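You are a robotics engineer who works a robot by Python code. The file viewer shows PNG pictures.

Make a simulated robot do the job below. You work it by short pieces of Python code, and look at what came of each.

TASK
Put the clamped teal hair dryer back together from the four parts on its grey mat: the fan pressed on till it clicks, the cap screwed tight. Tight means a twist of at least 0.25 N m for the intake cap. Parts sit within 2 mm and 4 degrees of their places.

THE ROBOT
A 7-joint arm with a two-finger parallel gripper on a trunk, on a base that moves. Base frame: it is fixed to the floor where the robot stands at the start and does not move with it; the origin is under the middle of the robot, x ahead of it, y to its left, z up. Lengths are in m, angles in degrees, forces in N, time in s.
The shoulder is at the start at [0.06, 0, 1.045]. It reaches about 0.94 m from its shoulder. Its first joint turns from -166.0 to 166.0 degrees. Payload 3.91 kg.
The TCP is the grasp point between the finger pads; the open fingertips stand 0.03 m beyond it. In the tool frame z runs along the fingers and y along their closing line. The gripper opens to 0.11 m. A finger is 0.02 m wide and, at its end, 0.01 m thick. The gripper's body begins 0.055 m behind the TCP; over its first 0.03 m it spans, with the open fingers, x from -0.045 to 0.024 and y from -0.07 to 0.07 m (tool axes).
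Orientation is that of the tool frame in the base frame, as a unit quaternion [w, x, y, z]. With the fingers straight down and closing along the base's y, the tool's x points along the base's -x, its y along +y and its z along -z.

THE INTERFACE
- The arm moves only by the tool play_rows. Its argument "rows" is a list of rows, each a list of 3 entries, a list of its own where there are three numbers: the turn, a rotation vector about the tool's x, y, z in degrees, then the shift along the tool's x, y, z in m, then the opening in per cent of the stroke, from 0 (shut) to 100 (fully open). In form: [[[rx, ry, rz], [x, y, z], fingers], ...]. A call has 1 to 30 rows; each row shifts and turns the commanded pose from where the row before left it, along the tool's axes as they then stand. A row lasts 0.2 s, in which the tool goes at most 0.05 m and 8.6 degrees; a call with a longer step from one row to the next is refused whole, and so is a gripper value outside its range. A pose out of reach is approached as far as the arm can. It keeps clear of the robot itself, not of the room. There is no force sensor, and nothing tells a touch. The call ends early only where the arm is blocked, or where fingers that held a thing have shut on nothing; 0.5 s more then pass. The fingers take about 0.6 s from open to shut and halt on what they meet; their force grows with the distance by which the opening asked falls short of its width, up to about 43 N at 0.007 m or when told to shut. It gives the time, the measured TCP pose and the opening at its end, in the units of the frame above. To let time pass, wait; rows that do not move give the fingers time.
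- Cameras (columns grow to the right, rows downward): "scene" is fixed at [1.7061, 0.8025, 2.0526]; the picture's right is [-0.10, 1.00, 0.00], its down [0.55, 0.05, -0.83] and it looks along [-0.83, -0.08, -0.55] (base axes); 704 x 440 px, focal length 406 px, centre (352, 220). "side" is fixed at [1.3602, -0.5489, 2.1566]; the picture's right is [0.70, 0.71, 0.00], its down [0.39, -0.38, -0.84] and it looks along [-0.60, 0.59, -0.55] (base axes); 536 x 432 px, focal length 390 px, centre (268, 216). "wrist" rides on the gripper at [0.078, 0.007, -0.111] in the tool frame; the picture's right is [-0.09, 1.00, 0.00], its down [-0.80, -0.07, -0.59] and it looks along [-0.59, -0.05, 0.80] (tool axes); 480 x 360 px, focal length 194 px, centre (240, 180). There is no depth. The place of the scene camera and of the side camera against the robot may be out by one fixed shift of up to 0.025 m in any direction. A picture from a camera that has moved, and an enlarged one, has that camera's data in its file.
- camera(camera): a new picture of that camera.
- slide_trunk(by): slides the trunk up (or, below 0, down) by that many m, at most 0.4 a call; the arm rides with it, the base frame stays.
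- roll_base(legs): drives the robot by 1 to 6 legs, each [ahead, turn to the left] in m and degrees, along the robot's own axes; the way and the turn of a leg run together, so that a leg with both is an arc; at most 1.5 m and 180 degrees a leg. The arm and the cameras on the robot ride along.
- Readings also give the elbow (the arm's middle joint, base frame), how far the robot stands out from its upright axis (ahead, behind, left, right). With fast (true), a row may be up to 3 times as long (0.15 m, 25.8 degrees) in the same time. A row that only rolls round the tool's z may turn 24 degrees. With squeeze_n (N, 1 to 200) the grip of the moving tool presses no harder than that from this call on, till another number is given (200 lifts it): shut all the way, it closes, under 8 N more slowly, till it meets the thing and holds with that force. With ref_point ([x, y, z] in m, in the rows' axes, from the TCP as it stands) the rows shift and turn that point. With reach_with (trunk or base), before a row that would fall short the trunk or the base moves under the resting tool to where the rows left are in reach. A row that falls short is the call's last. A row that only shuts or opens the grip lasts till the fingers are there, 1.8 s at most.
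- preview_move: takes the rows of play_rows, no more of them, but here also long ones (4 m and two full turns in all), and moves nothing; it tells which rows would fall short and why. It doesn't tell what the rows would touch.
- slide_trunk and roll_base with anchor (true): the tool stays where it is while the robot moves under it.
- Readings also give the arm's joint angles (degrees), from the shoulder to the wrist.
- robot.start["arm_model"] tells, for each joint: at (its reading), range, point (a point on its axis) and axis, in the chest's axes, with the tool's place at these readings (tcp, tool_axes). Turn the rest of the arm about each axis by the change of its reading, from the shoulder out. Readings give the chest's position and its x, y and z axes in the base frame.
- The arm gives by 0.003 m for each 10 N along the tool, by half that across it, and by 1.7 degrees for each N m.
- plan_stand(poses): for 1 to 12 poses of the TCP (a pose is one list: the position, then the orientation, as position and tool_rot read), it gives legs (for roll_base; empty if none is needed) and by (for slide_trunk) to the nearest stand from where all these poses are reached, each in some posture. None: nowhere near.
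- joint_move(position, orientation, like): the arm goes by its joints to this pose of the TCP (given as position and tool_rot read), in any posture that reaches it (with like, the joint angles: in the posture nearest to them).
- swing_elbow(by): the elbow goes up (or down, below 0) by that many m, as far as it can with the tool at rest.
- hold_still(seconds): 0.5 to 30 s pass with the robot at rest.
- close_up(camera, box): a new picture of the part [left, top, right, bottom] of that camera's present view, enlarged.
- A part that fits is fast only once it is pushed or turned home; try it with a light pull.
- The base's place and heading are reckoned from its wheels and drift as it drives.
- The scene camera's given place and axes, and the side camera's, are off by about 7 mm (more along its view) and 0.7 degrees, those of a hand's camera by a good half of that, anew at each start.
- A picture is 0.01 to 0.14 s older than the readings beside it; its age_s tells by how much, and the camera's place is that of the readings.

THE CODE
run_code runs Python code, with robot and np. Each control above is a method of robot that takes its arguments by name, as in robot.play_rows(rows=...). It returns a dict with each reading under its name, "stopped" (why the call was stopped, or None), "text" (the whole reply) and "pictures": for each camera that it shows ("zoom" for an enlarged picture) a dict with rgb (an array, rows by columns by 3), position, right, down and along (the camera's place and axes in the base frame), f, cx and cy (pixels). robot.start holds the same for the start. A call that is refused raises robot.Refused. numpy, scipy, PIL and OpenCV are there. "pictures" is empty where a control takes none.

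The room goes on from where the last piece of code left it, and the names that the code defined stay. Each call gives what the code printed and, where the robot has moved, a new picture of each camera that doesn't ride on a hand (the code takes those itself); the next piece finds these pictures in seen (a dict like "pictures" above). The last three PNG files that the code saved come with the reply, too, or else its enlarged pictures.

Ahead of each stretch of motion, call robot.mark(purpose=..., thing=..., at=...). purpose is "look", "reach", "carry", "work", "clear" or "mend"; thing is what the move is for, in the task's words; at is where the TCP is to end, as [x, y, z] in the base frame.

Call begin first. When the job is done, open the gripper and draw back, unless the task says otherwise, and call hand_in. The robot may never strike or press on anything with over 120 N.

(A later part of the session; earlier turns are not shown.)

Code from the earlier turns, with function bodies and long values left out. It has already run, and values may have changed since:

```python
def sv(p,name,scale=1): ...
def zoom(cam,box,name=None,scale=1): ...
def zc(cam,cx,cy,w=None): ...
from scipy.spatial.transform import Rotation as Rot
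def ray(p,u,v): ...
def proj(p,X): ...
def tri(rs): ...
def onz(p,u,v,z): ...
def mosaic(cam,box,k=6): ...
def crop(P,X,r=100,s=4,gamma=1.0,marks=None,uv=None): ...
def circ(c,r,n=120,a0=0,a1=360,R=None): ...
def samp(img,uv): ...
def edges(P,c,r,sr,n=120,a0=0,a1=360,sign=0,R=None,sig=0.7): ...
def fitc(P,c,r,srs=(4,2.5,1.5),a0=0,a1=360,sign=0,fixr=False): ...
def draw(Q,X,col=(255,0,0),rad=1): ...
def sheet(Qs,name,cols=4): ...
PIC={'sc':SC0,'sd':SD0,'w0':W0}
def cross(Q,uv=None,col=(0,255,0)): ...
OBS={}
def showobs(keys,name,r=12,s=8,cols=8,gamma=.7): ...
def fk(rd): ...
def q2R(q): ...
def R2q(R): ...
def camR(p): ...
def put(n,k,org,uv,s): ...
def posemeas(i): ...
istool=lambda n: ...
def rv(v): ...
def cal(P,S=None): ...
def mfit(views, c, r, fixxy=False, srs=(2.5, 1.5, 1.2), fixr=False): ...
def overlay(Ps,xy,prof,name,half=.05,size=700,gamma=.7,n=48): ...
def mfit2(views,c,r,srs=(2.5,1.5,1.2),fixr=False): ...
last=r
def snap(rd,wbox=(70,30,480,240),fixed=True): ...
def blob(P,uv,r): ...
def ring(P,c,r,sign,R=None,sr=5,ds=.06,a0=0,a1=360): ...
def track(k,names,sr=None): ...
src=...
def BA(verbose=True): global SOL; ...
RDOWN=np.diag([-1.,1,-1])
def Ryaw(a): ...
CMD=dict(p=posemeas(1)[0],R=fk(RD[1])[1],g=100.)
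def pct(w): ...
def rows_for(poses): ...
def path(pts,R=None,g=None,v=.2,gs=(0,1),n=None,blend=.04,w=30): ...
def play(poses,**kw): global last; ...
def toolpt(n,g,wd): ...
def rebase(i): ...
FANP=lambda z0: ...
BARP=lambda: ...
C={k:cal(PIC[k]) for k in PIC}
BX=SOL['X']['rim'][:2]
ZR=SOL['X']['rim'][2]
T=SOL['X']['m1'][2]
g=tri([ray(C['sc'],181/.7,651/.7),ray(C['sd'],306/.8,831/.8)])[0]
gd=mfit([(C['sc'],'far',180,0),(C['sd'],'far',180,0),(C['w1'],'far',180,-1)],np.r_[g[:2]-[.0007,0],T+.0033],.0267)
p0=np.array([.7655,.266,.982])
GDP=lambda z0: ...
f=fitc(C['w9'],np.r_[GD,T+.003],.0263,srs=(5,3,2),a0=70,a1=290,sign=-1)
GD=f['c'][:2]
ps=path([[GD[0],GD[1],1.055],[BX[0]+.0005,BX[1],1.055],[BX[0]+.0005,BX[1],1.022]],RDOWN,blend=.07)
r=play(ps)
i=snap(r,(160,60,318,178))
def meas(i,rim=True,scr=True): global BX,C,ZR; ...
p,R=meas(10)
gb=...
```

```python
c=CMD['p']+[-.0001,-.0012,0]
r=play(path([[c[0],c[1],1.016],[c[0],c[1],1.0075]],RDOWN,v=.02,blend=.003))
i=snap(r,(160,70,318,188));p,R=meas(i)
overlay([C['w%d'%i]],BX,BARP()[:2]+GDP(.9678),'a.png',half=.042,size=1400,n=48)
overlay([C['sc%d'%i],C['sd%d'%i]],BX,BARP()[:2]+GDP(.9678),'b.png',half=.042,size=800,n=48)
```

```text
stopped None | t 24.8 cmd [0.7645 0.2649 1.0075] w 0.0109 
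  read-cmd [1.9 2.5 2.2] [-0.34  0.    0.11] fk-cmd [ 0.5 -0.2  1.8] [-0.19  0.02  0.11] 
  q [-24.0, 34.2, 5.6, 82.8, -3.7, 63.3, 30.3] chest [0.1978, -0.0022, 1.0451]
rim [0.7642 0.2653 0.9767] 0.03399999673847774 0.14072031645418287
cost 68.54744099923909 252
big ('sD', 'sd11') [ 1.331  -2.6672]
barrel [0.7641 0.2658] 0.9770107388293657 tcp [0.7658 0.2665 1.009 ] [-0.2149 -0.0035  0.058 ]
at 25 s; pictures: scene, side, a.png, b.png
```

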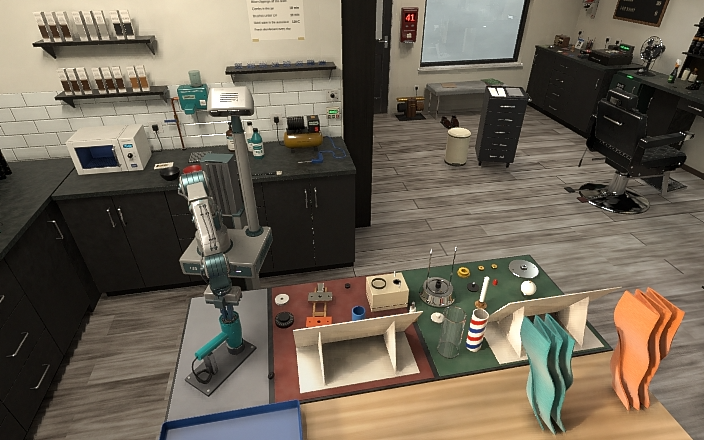

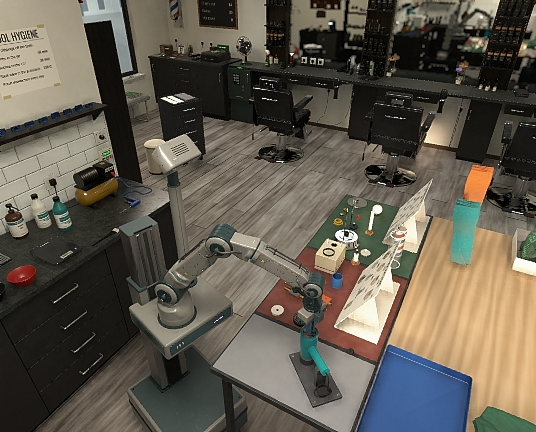

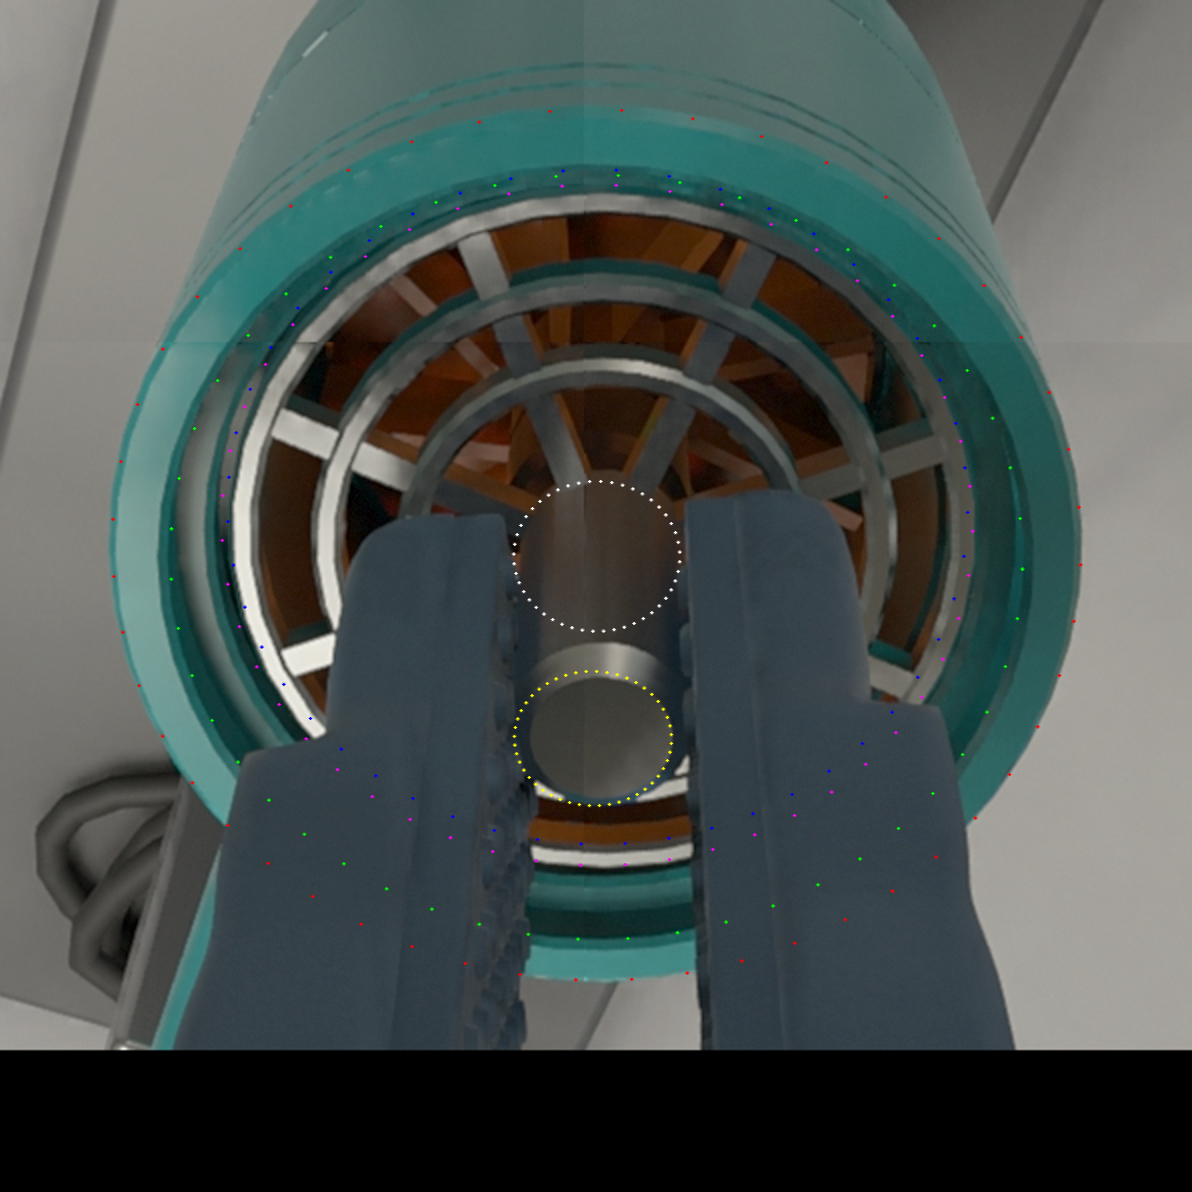

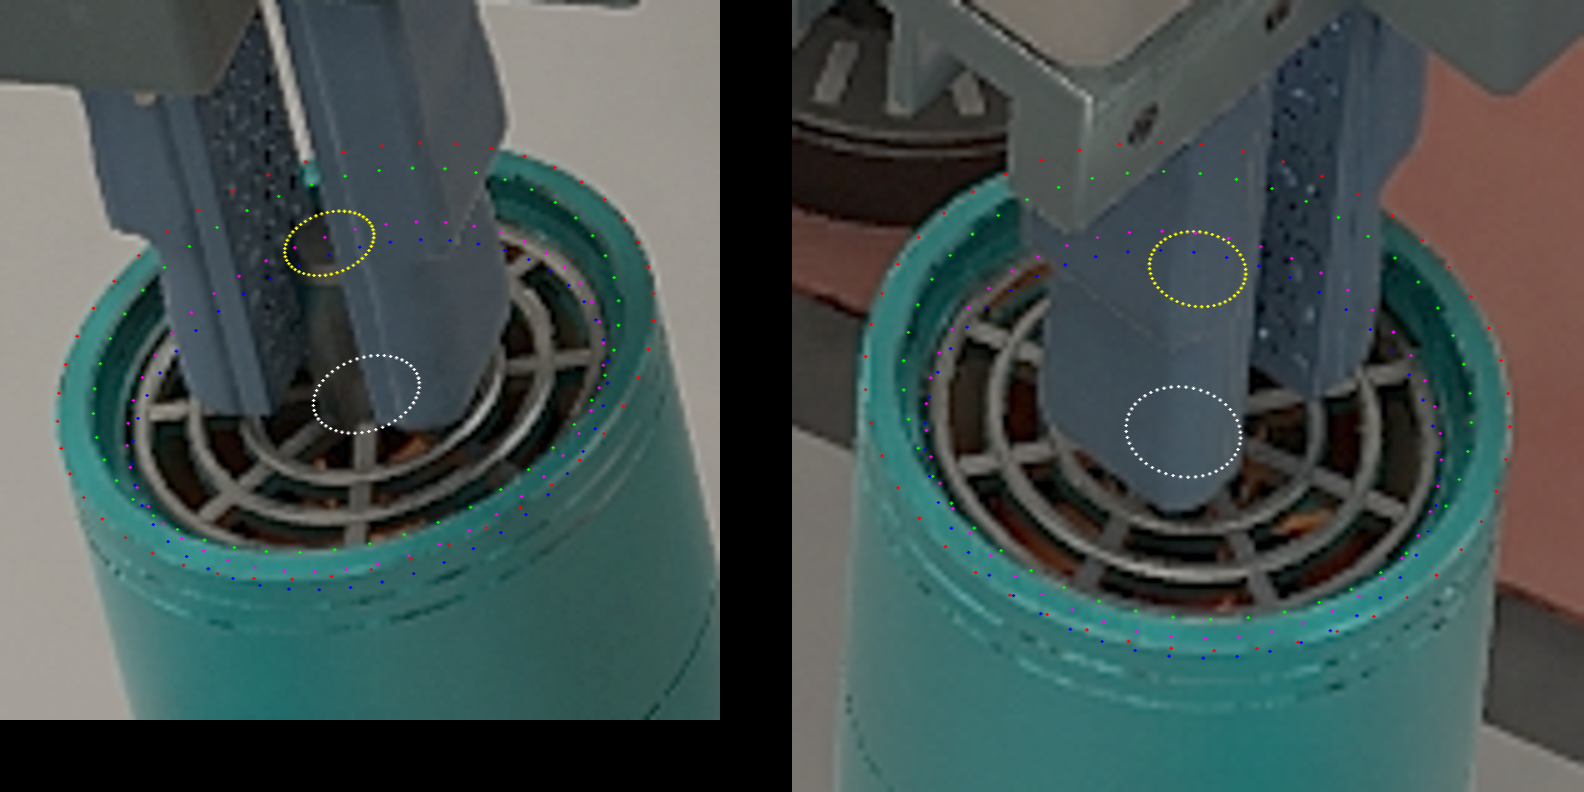

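```python
CMD['p']=CMD['p']+[.0019,.0014,-.0003]
fil=SOL['X']['fil'];print(fil)
robot.mark(purpose='clear',thing='guard',at=[.766,.266,1.05])
p0=CMD['p']+[0,0,.001]
play([(p0,RDOWN,pct(.02)),(p0,RDOWN,pct(.022))])
assert last['width']>.016
robot.mark(purpose='reach',thing='filter',at=[fil[0],fil[1],.84])
ps=path([[p0[0],p0[1],1.065],[.66,.31,1.05],[fil[0],fil[1],.97],[fil[0],fil[1],.86]],RDOWN,pct(.076),gs=(.15,.7),blend=.06)
for q in ps:print(q[0],round(q[2]))
print(robot.preview_move(rows=rows_for(ps))['text'])
r=play(ps)
i=snap(r,(120,60,357,178));p,R=meas(i,False)
FILP=lambda z0:[(z0+.012,.029),(z0,.029),(z0+.012,.0068),(z0,.0068)]
overlay([C['w%d'%i]],fil[:2],FILP(T),'a.png',half=.05,size=1400,n=48)
def fixedat(X):
    o=[]
    for cam in('scene','side'):
        F=dict(robot.start['pictures'][cam]);F['cam']=cam;u,v=proj(cal(F),X)[0];P=dict(zc(cam,u,v));P['cam']=cam;o.append(cal(P))
    return o
FB=fixedat(np.r_[BX,ZR])
overlay(FB,BX,BARP()[:2]+[(.9962,.0046),(.9717,.0265)],'b.png',half=.042,size=800,n=48)
```

```text
[0.496  0.3726 0.8146]
stopped None | t 25.3 cmd [0.7664 0.2663 1.0082] w 0.022 
  read-cmd [ 0.  -0.3  0.3] [-0.34  0.    0.11] fk-cmd [-0.4 -2.2  0. ] [-0.15 -0.05  0.12] 
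  q [-23.9, 34.2, 5.6, 82.9, -3.7, 63.1, 30.2] chest [0.1982, -0.002, 1.0449]
[0.7664 0.2663 1.0134] 20
[0.7664 0.2663 1.0286] 20
[0.7608 0.2685 1.051 ] 20
[0.7338 0.2797 1.059 ] 22
[0.7011 0.2931 1.0555] 29
[0.6673 0.3067 1.0477] 36
[0.6343 0.3197 1.0363] 44
[0.6022 0.3321 1.0218] 51
[0.5705 0.3442 1.0063] 59
[0.5389 0.3562 0.9905] 66
[0.5121 0.3665 0.9672] 69
[0.498  0.3719 0.9354] 69
[0.496  0.3726 0.9045] 69
[0.496  0.3726 0.8804] 69
[0.496  0.3726 0.8652] 69
[0.496  0.3726 0.86  ] 69
every row is in reach
stopped None | t 28.9 cmd [0.496  0.3726 0.86  ] w 0.0767 
  read-cmd [-0.5 -1.5  1. ] [-0.11  0.23  0.  ] fk-cmd [-1.9 -2.6  0.8] [-0.14  0.31  0.12] 
  q [-50.0, 32.0, 9.0, 117.9, -8.9, 31.0, 65.3] chest [0.1981, -0.0019, 1.045]
cost 71.74636787560338 264
big ('sD', 'sd11') [ 1.398 -2.645]
barrel [0.764  0.2658] 0.976985680700585 tcp [0.4955 0.3716 0.8612] [-0.1634  0.2722  0.034 ]
at 29 s; pictures: scene, side, a.png, b.png
```

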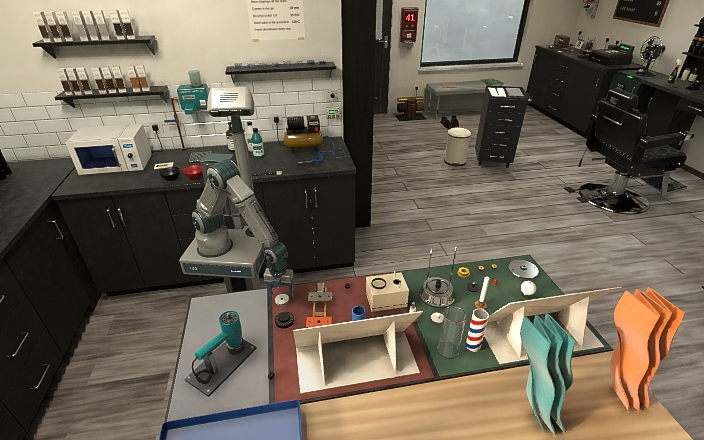

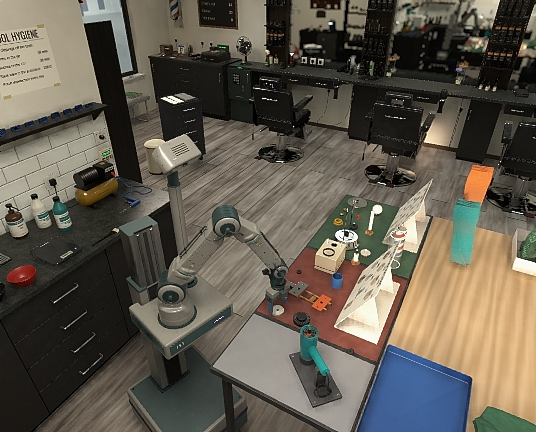

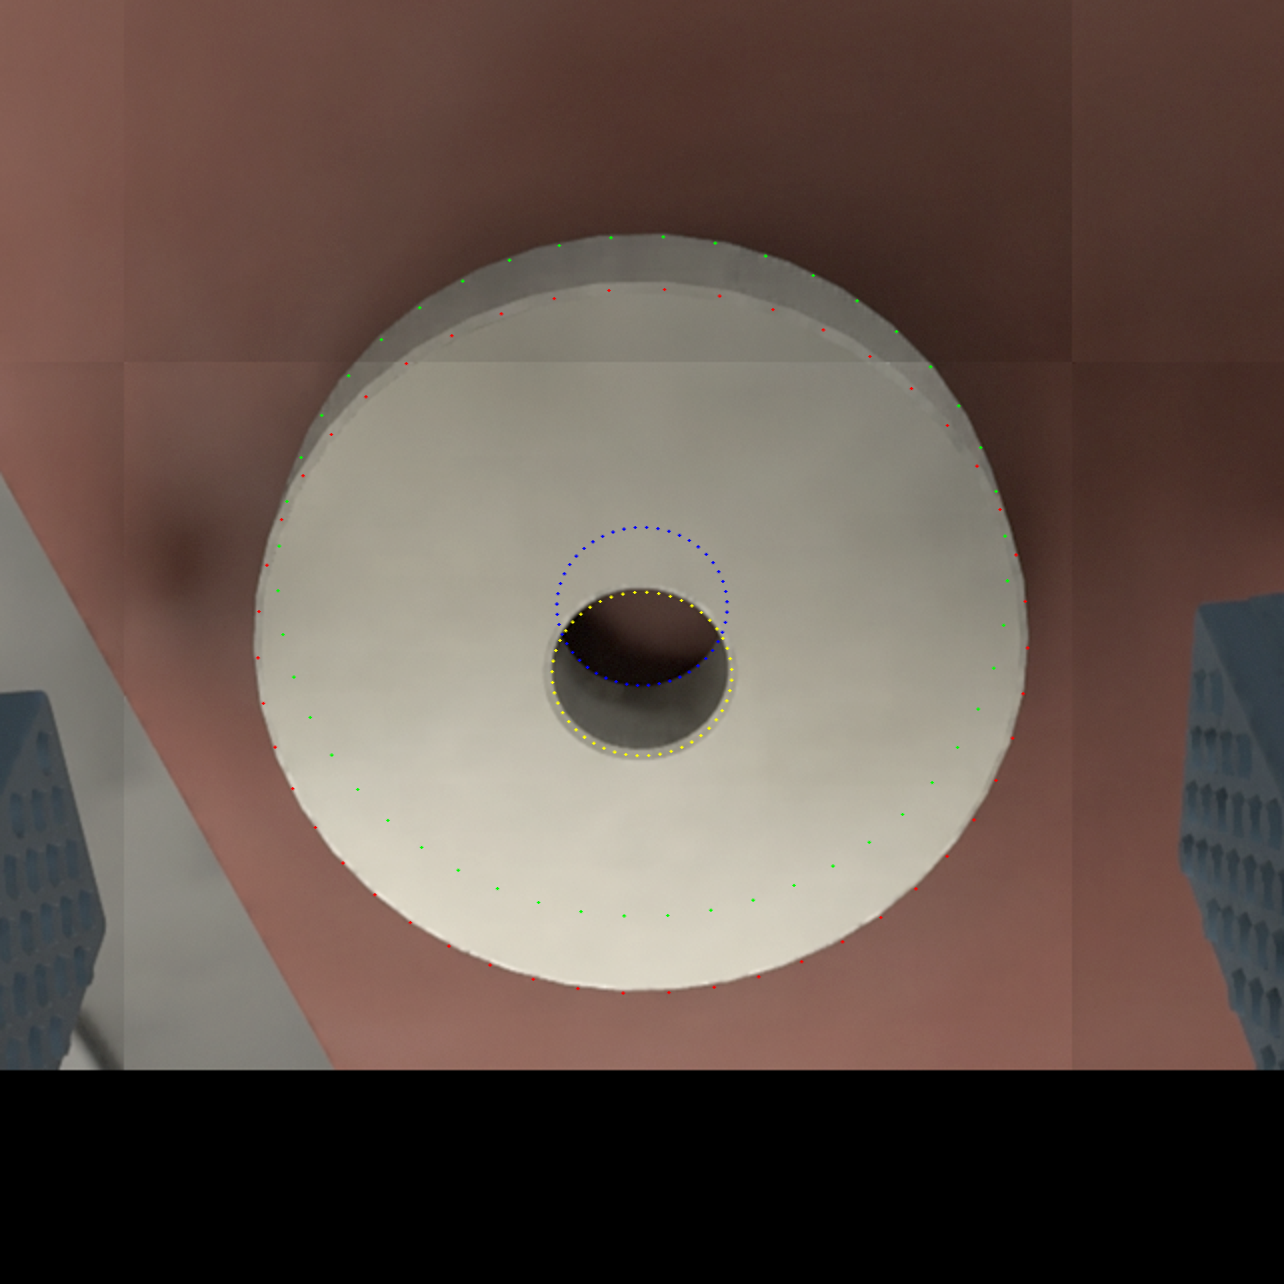

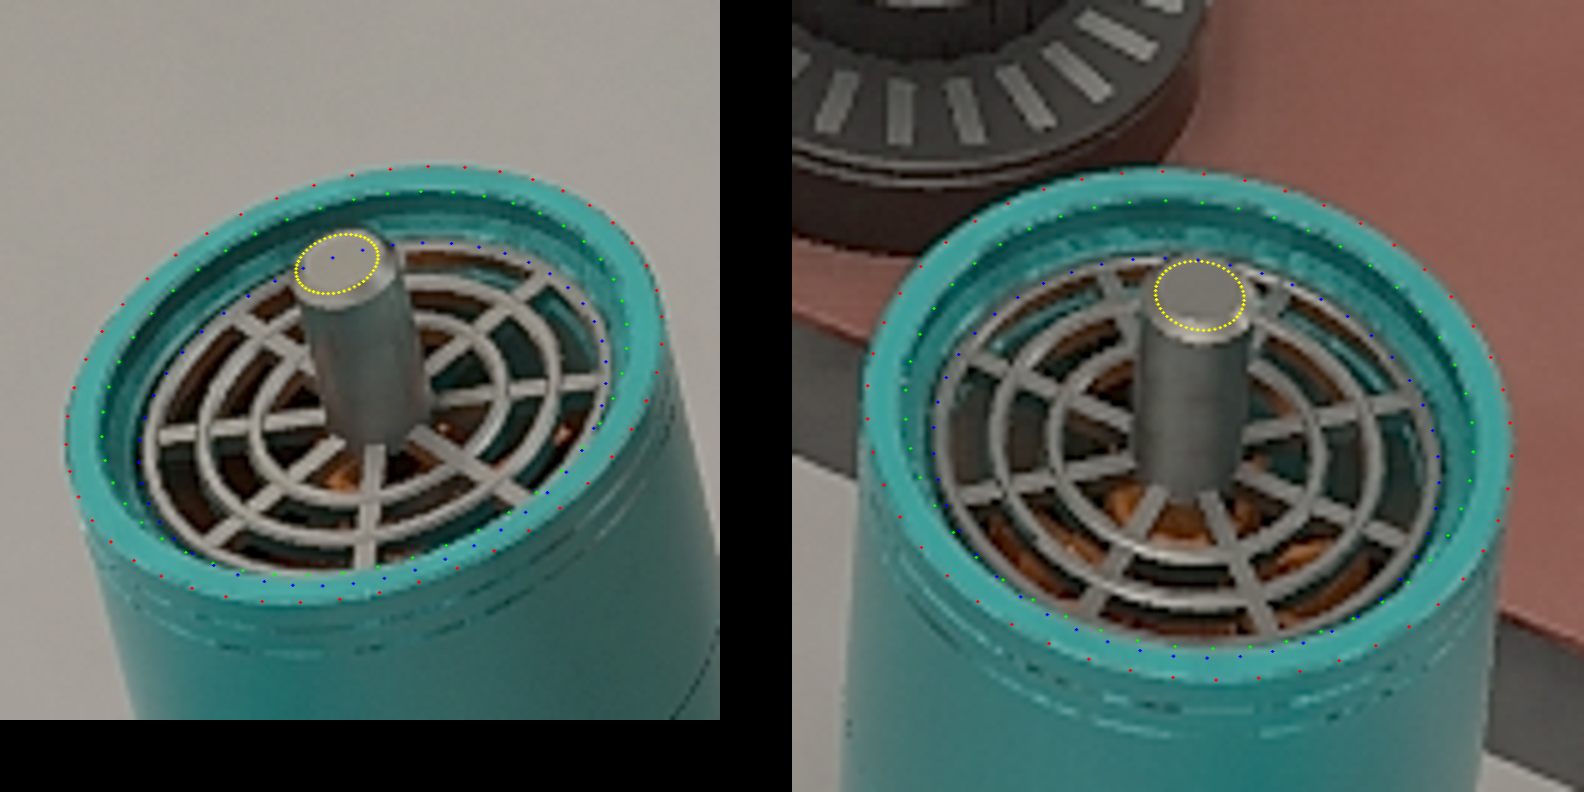

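```python
ps=path([[.4959,.3728,.839]],RDOWN,pct(.068),v=.05)
ps+=[(ps[-1][0],RDOWN,pct(.068)),(ps[-1][0],RDOWN,0)]
r=play(ps,squeeze_n=16)
i=snap(r,(160,70,318,188));p,R=meas(i,False)
ff=mfit([(C['w%d'%i],'far',45,-1),(C['sc%d'%i],'far',50,-1),(C['sd%d'%i],170,30,-1)],np.r_[fil[:2],.8147],.029,srs=(5,3,2),fixr=True);print(ff,R.T@(ff[0]-p))
overlay([C['w%d'%i]],fil[:2],FILP(T),'a.png',half=.042,size=1400,n=48)
overlay([C['sc%d'%i],C['sd%d'%i]],fil[:2],FILP(T),'b.png',half=.05,size=800,n=48)
```

```text
stopped None | t 31.5 cmd [0.4959 0.3728 0.839 ] w 0.0577 
  read-cmd [-0.4 -1.2  0.2] [-0.23  0.23  0.  ] fk-cmd [-0.9 -2.6  1.6] [-0.11  0.19  0.08] 
  q [-50.7, 34.6, 8.1, 117.9, -9.5, 28.3, 65.8] chest [0.198, -0.0021, 1.045]
cost 73.1801822973007 276
big ('sD', 'sd11') [ 1.4353 -2.6489]
barrel [0.764  0.2657] 0.9769558125689172 tcp [0.4956 0.3717 0.8403] [-0.176   0.2119  0.0404]
(array([0.4958, 0.3716, 0.8144]), np.float64(0.029), np.float64(0.21732804988613758)) [-0.0003 -0.      0.0259]
at 31 s; pictures: scene, side, a.png, b.png
```

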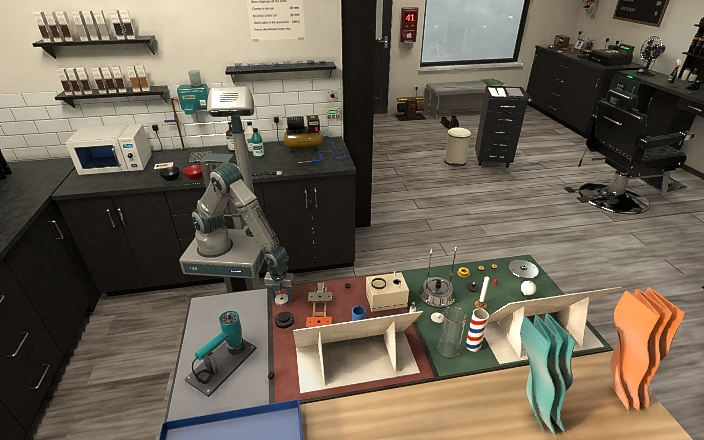

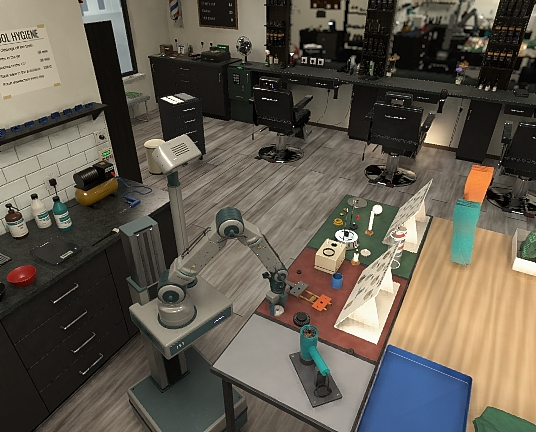

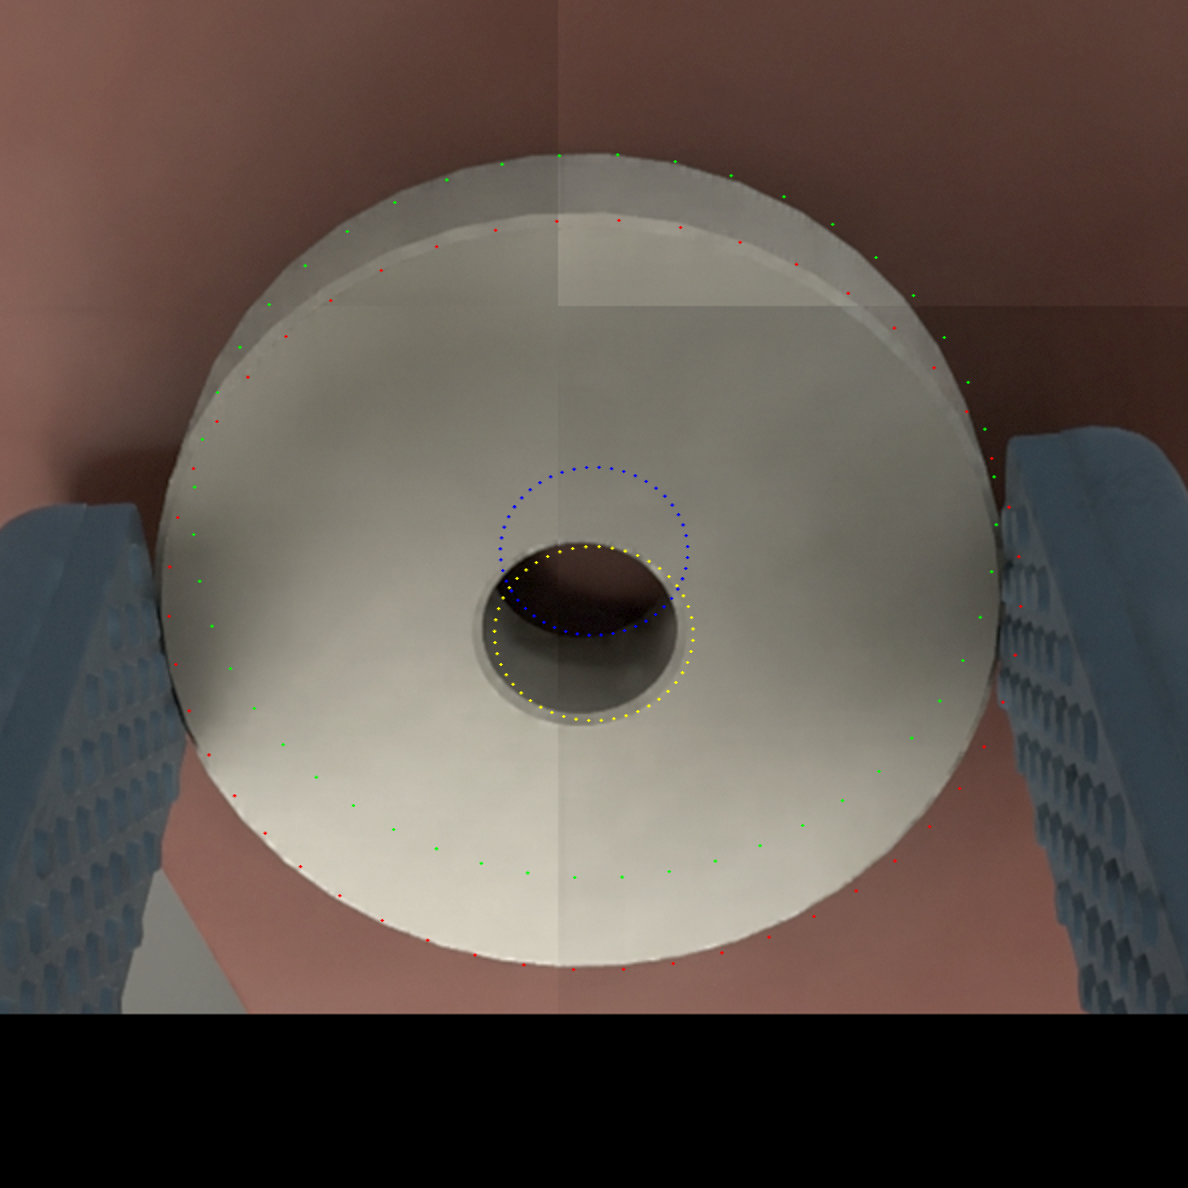

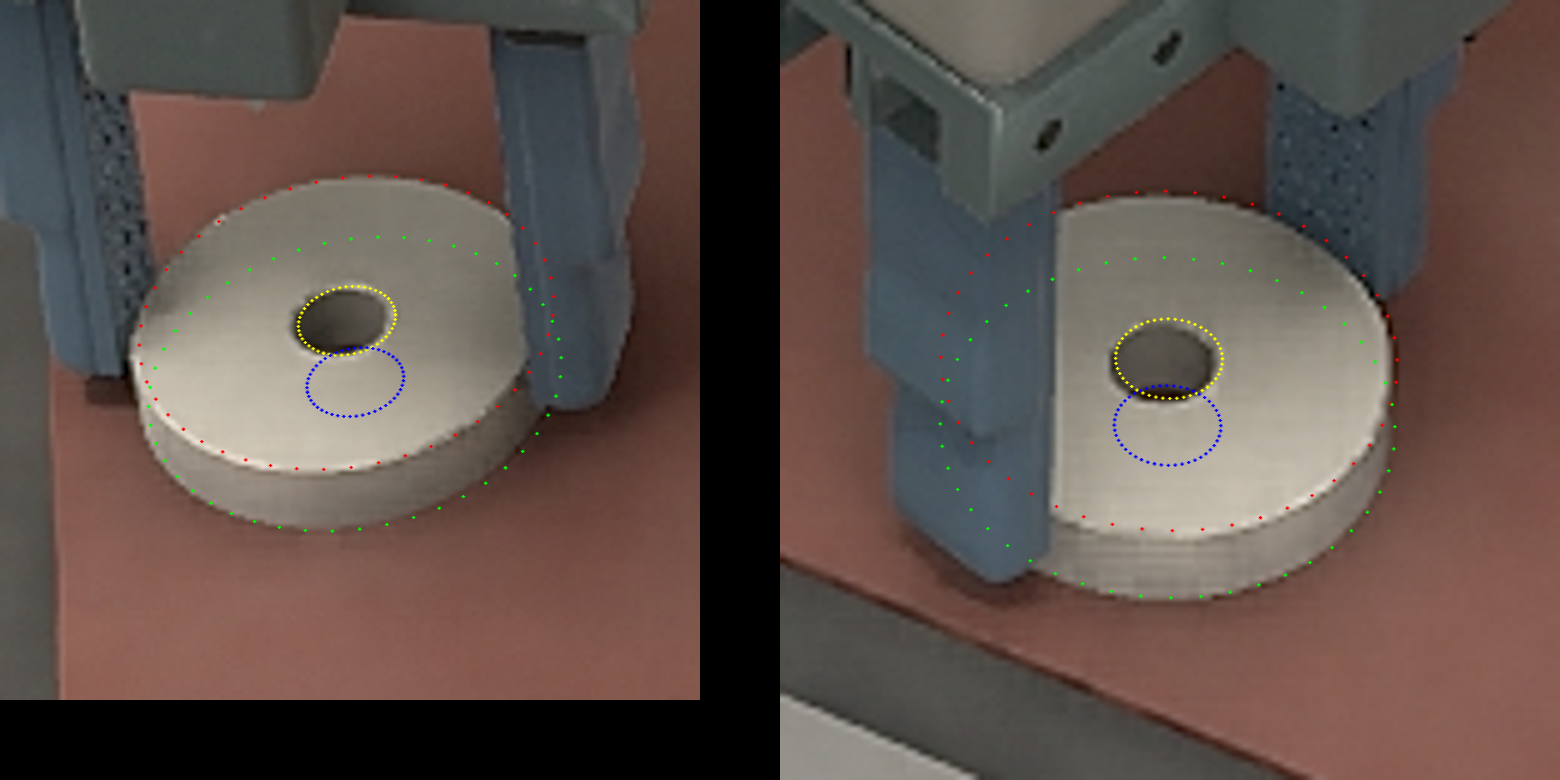

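```python
st=mfit([(FB[0],'near',150,-1),(FB[1],'near',150,0)],np.r_[BX,.9716],.0202,srs=(1.5,1.2));print('guard ring',st)
robot.mark(purpose='carry',thing='filter',at=[BX[0],BX[1],1.0095])
ps=path([[.4959,.3728,.96],[.65,.311,1.075],[BX[0]+.0005,BX[1]+.0005,1.075],[BX[0]+.0005,BX[1]+.0005,1.04]],RDOWN,blend=.07,v=.18)
r=play(ps)
i=snap(r,(160,50,318,188));p,R=meas(i,False)
overlay([C['w%d'%i]],BX,BARP()[:2]+FILP(p[2]-.0378),'a.png',half=.048,size=1400,n=48)
overlay([C['sc%d'%i],C['sd%d'%i]],BX,BARP()[:2]+FILP(p[2]-.0378),'b.png',half=.048,size=800,n=48)
ff=mfit([(C['w%d'%i],'far',45,-1),(C['sc%d'%i],'far',50,-1),(C['sd%d'%i],170,30,-1)],p+R@[-.0003,0,.0259],.029,srs=(5,3,2),fixr=True);print(ff,R.T@(ff[0]-p))
f=fitc(C['w%d'%i],np.r_[BX,ZR-.0003],.0339,srs=(6,3,2),a0=105,a1=255,fixr=True);print(f['c'],f['rms'])
```

```text
guard ring (array([0.7636, 0.2662, 0.9717]), np.float64(0.02064280754285258), np.float64(0.25058852049435587))
stopped None | t 35.6 cmd [0.7645 0.2662 1.04  ] w 0.0574 
  read-cmd [ 0.4 -0.8  0.2] [0.11 0.23 0.23] fk-cmd [-0.8 -2.2 -0.1] [0.17 0.18 0.27] 
  q [-24.2, 32.3, 5.1, 80.7, -2.7, 67.2, 29.4] chest [0.1981, -0.002, 1.045]
cost 75.60330137004406 288
big ('sD', 'sd11') [ 1.4141 -2.6473]
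barrel [0.7641 0.2656] 0.9769894808954661 tcp [0.7643 0.2654 1.0397] [0.1473 0.2055 0.2943]
(array([0.7647, 0.2655, 1.0137]), np.float64(0.029), np.float64(0.19547036806670653)) [-0.0005  0.0001  0.0261]
[0.764  0.2656 0.9767] 0.174662945334633
at 36 s; pictures: scene, side, a.png, b.png
```

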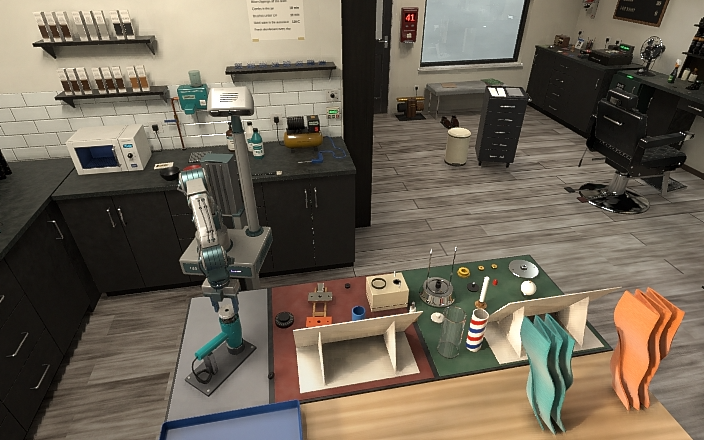

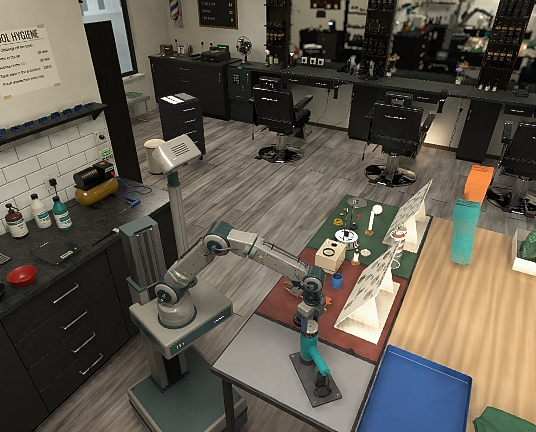

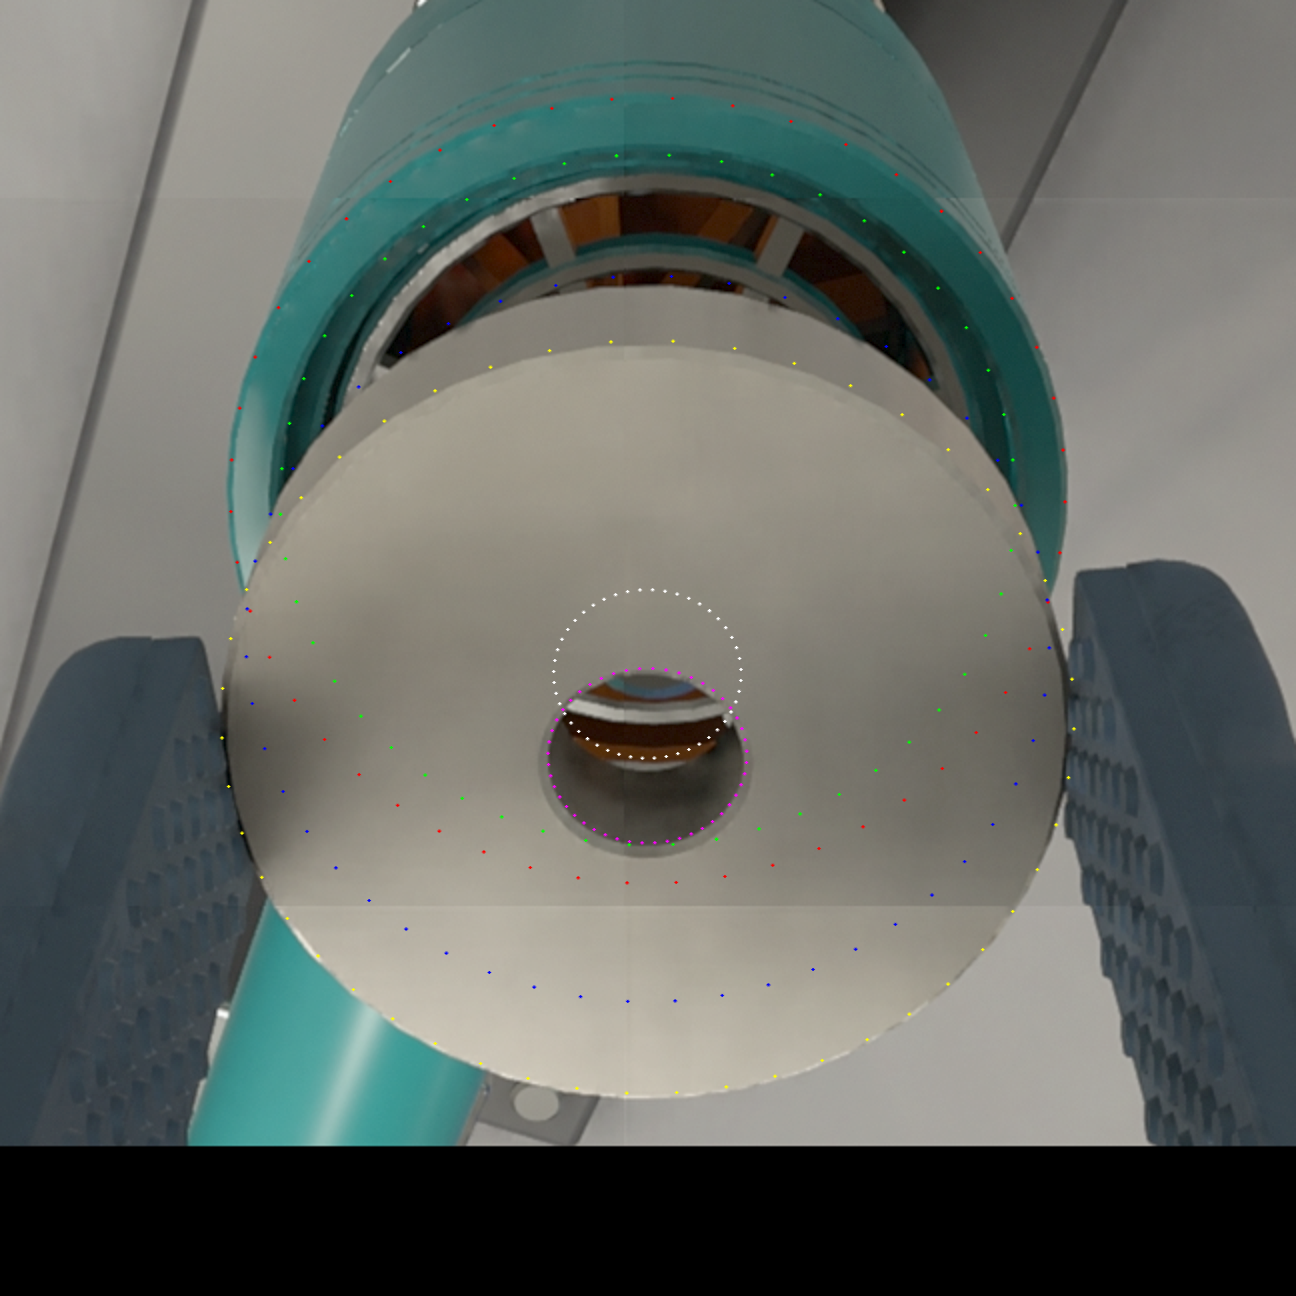

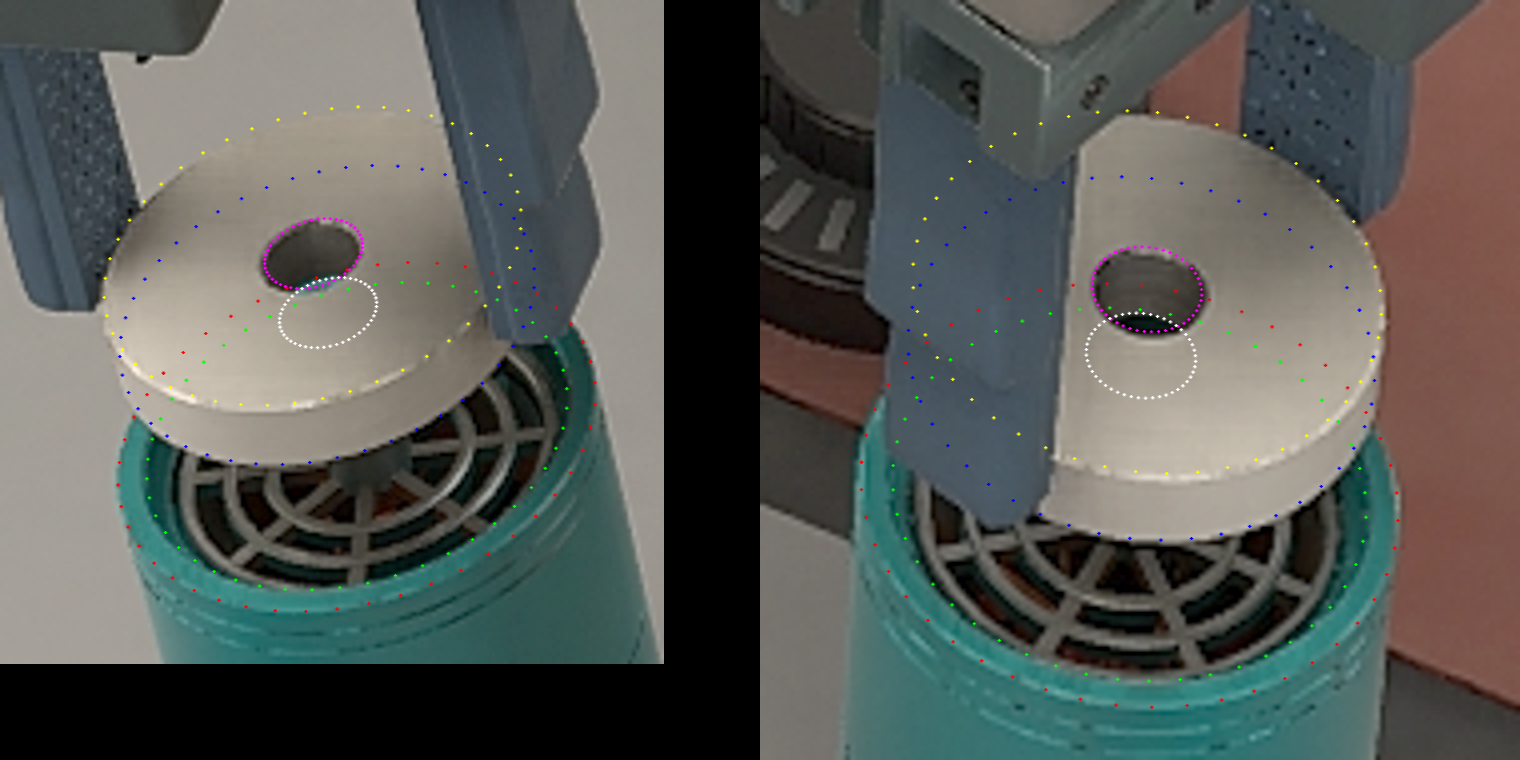

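```python
c=CMD['p']+[-.0007,.0001,0]
r=play(path([[c[0],c[1],1.035],[c[0],c[1],1.0175]],RDOWN,v=.03,blend=.002))
def filcheck(r):
    i=snap(r,(160,70,318,188));p,R=meas(i,False)
    overlay([C['w%d'%i]],BX,BARP()[:2]+FILP(p[2]-.0378),'a.png',half=.042,size=1400,n=48)
    overlay([C['sc%d'%i],C['sd%d'%i]],BX,BARP()[:2]+FILP(p[2]-.0378),'b.png',half=.048,size=800,n=48)
    ff=mfit([(C['w%d'%i],'far',45,-1),(C['sc%d'%i],'far',50,-1),(C['sd%d'%i],170,30,-1)],p+R@[-.0003,0,.0259],.029,srs=(5,3,2),fixr=True);print(ff,R.T@(ff[0]-p))
    f=fitc(C['w%d'%i],np.r_[BX,ZR-.0003],.0339,srs=(6,3,2),a0=105,a1=255,fixr=True);print(f['c'],f['rms'])
filcheck(r)
```

```text
stopped None | t 37.1 cmd [0.7638 0.2663 1.0175] w 0.0574 
  read-cmd [-1.   0.6 -1.7] [0.23 0.11 0.23] fk-cmd [-0.5 -2.2 -0.1] [0.09 0.13 0.25] 
  q [-24.3, 33.4, 5.0, 82.7, -2.9, 64.1, 29.6] chest [0.198, -0.002, 1.045]
cost 79.0594068802973 300
big ('sD', 'sd11') [ 1.4566 -2.667 ]
barrel [0.764  0.2656] 0.9769438730962495 tcp [0.7638 0.266  1.0171] [0.2022 0.1218 0.2428]
(array([0.7642, 0.266 , 0.9911]), np.float64(0.029), np.float64(0.2920144151773939)) [-0.0005 -0.      0.026 ]
[0.7642 0.2656 0.9766] 0.17725302271908175
at 37 s; pictures: scene, side, a.png, b.png
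```

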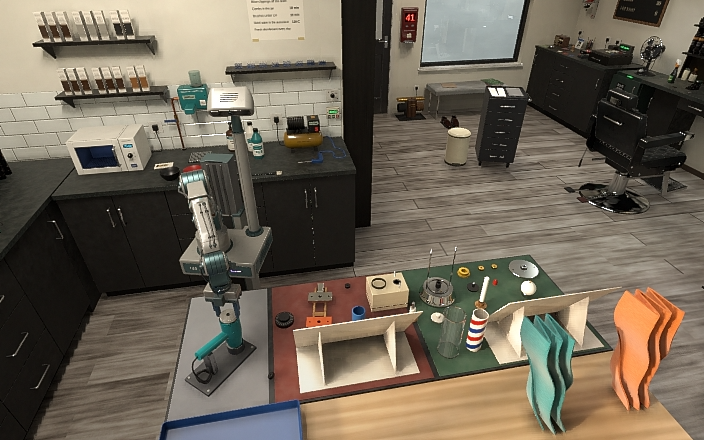

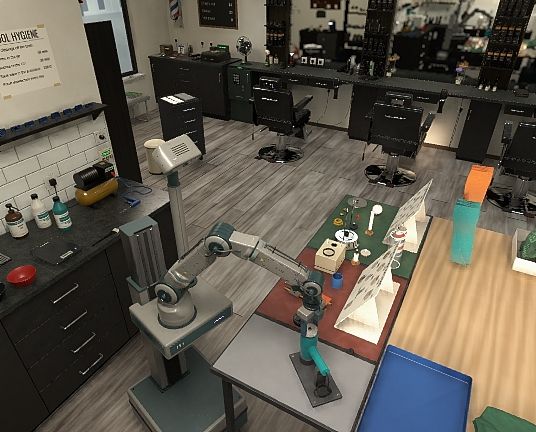

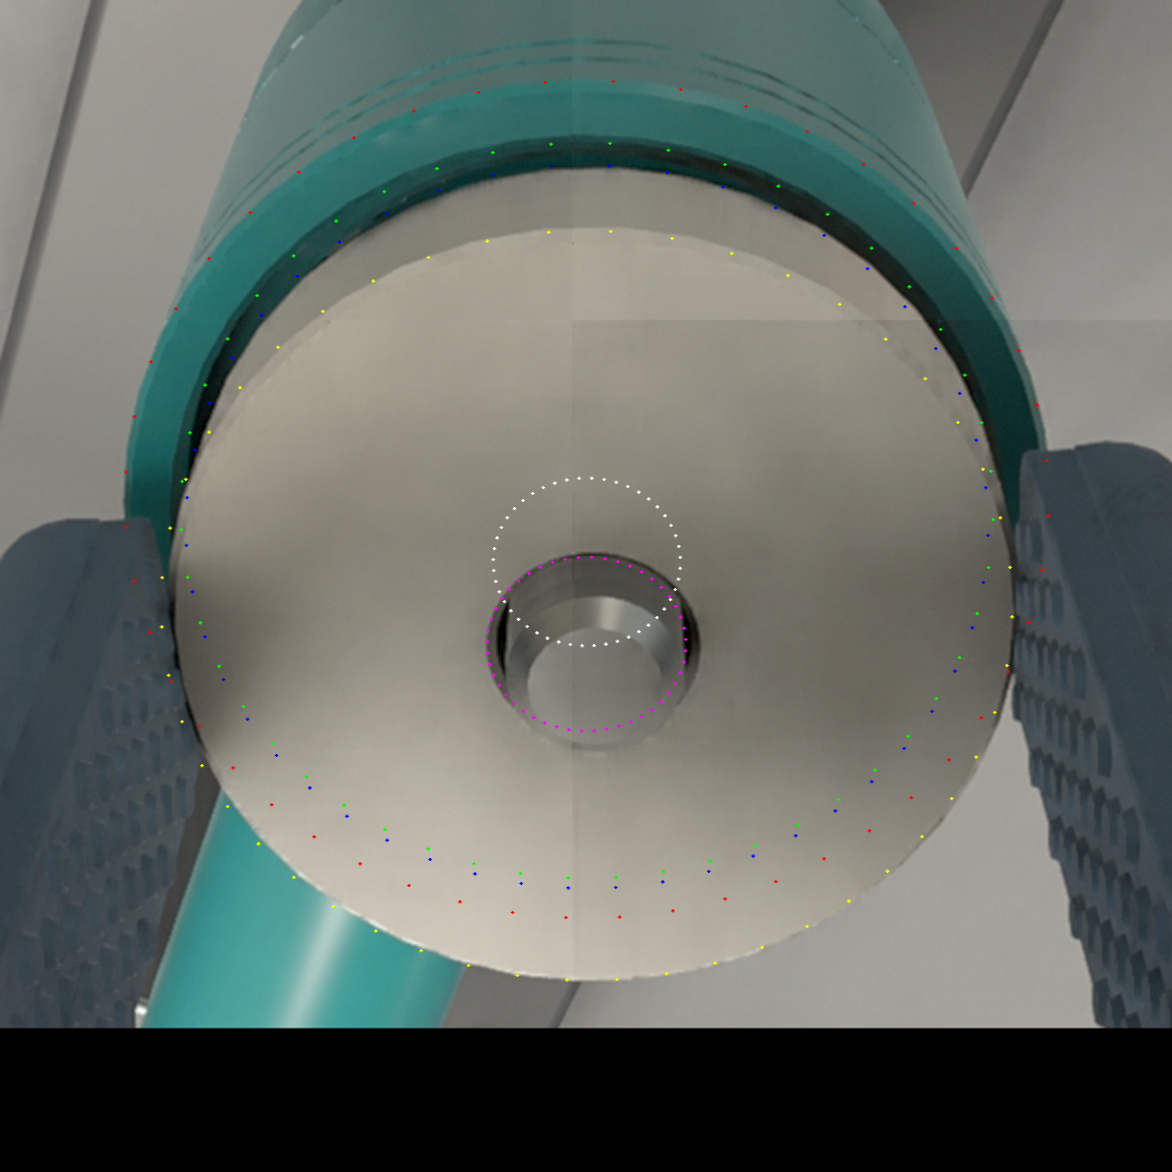

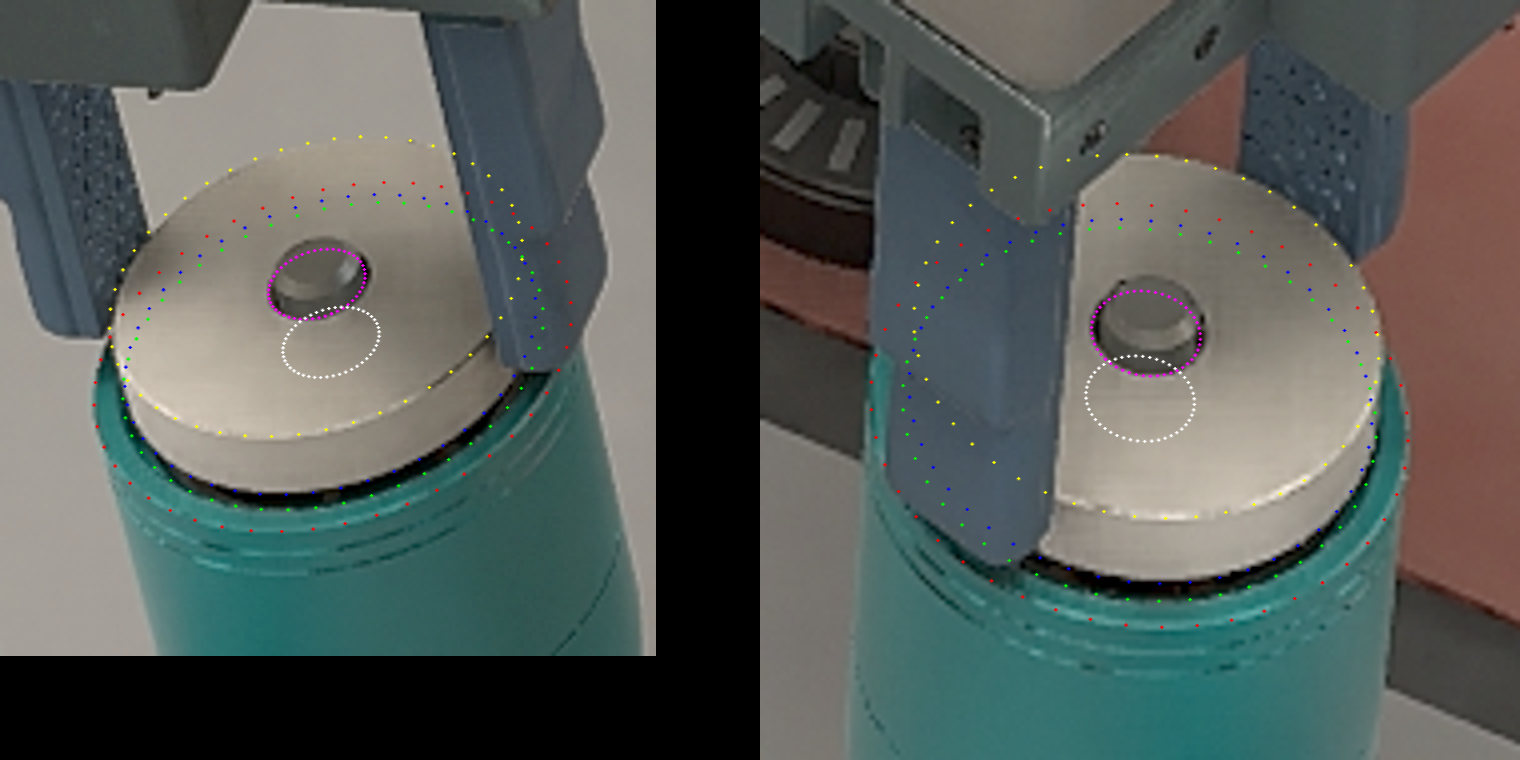

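```python
c=CMD['p']+[-.0001,-.0004,0]
r=play(path([[c[0],c[1],1.0158],[c[0],c[1],1.009]],RDOWN,v=.015,blend=.001))
filcheck(r)
cp=mfit([(C['sc'],'near',80,0),(C['sd'],'near',80,0),(C['w0'],-120,50,0),(C['w1'],'near',80,0)],np.r_[.6088,.4105,.8315],.0205);print('cap top',cp)
cb=mfit([(C['sc'],'near',70,1),(C['w1'],'near',70,1),(C['w2'],-125,45,1)],np.r_[cp[0][:2],T],.0375,srs=(5,3,2));print('cap bottom',cb)
CAPP=lambda z0:[(z0+.029,.0205),(z0,.0377),(z0+.016,.0377),(z0+.017,.0215)]
overlay([C['sc'],C['w1'],C['w2']],cb[0][:2],CAPP(T),'c.png',half=.046,size=620,n=48,gamma=.5)
```

```text
stopped None | t 38.1 cmd [0.7637 0.2659 1.009 ] w 0.0577 
  read-cmd [0.4 0.1 0.9] [0.   0.11 0.23] fk-cmd [-0.4 -2.   1.8] [0.07 0.09 0.32] 
  q [-24.3, 33.8, 5.0, 83.2, -3.0, 63.2, 29.6] chest [0.1978, -0.0022, 1.0451]
cost 83.85113005505829 312
big ('sD', 'sd11') [ 1.4394 -2.6188]
big ('sD', 'sd16') [ 0.4565 -2.6133]
barrel [0.764  0.2656] 0.9769657472003584 tcp [0.7638 0.2652 1.0101] [-0.0089  0.1057  0.2621]
(array([0.7643, 0.2651, 0.9839]), np.float64(0.029), np.float64(0.30367627396252694)) [-0.0005 -0.0001  0.0261]
[0.764  0.2653 0.9767] 0.16838904252256076
cap top (array([0.6092, 0.4104, 0.8324]), np.float64(0.020936729732027707), np.float64(0.23850069457230294))
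cap bottom (array([0.6088, 0.4099, 0.8035]), np.float64(0.037881115726712614), np.float64(0.2081939498122909))
at 38 s; pictures: scene, side, a.png, b.png, c.png
```

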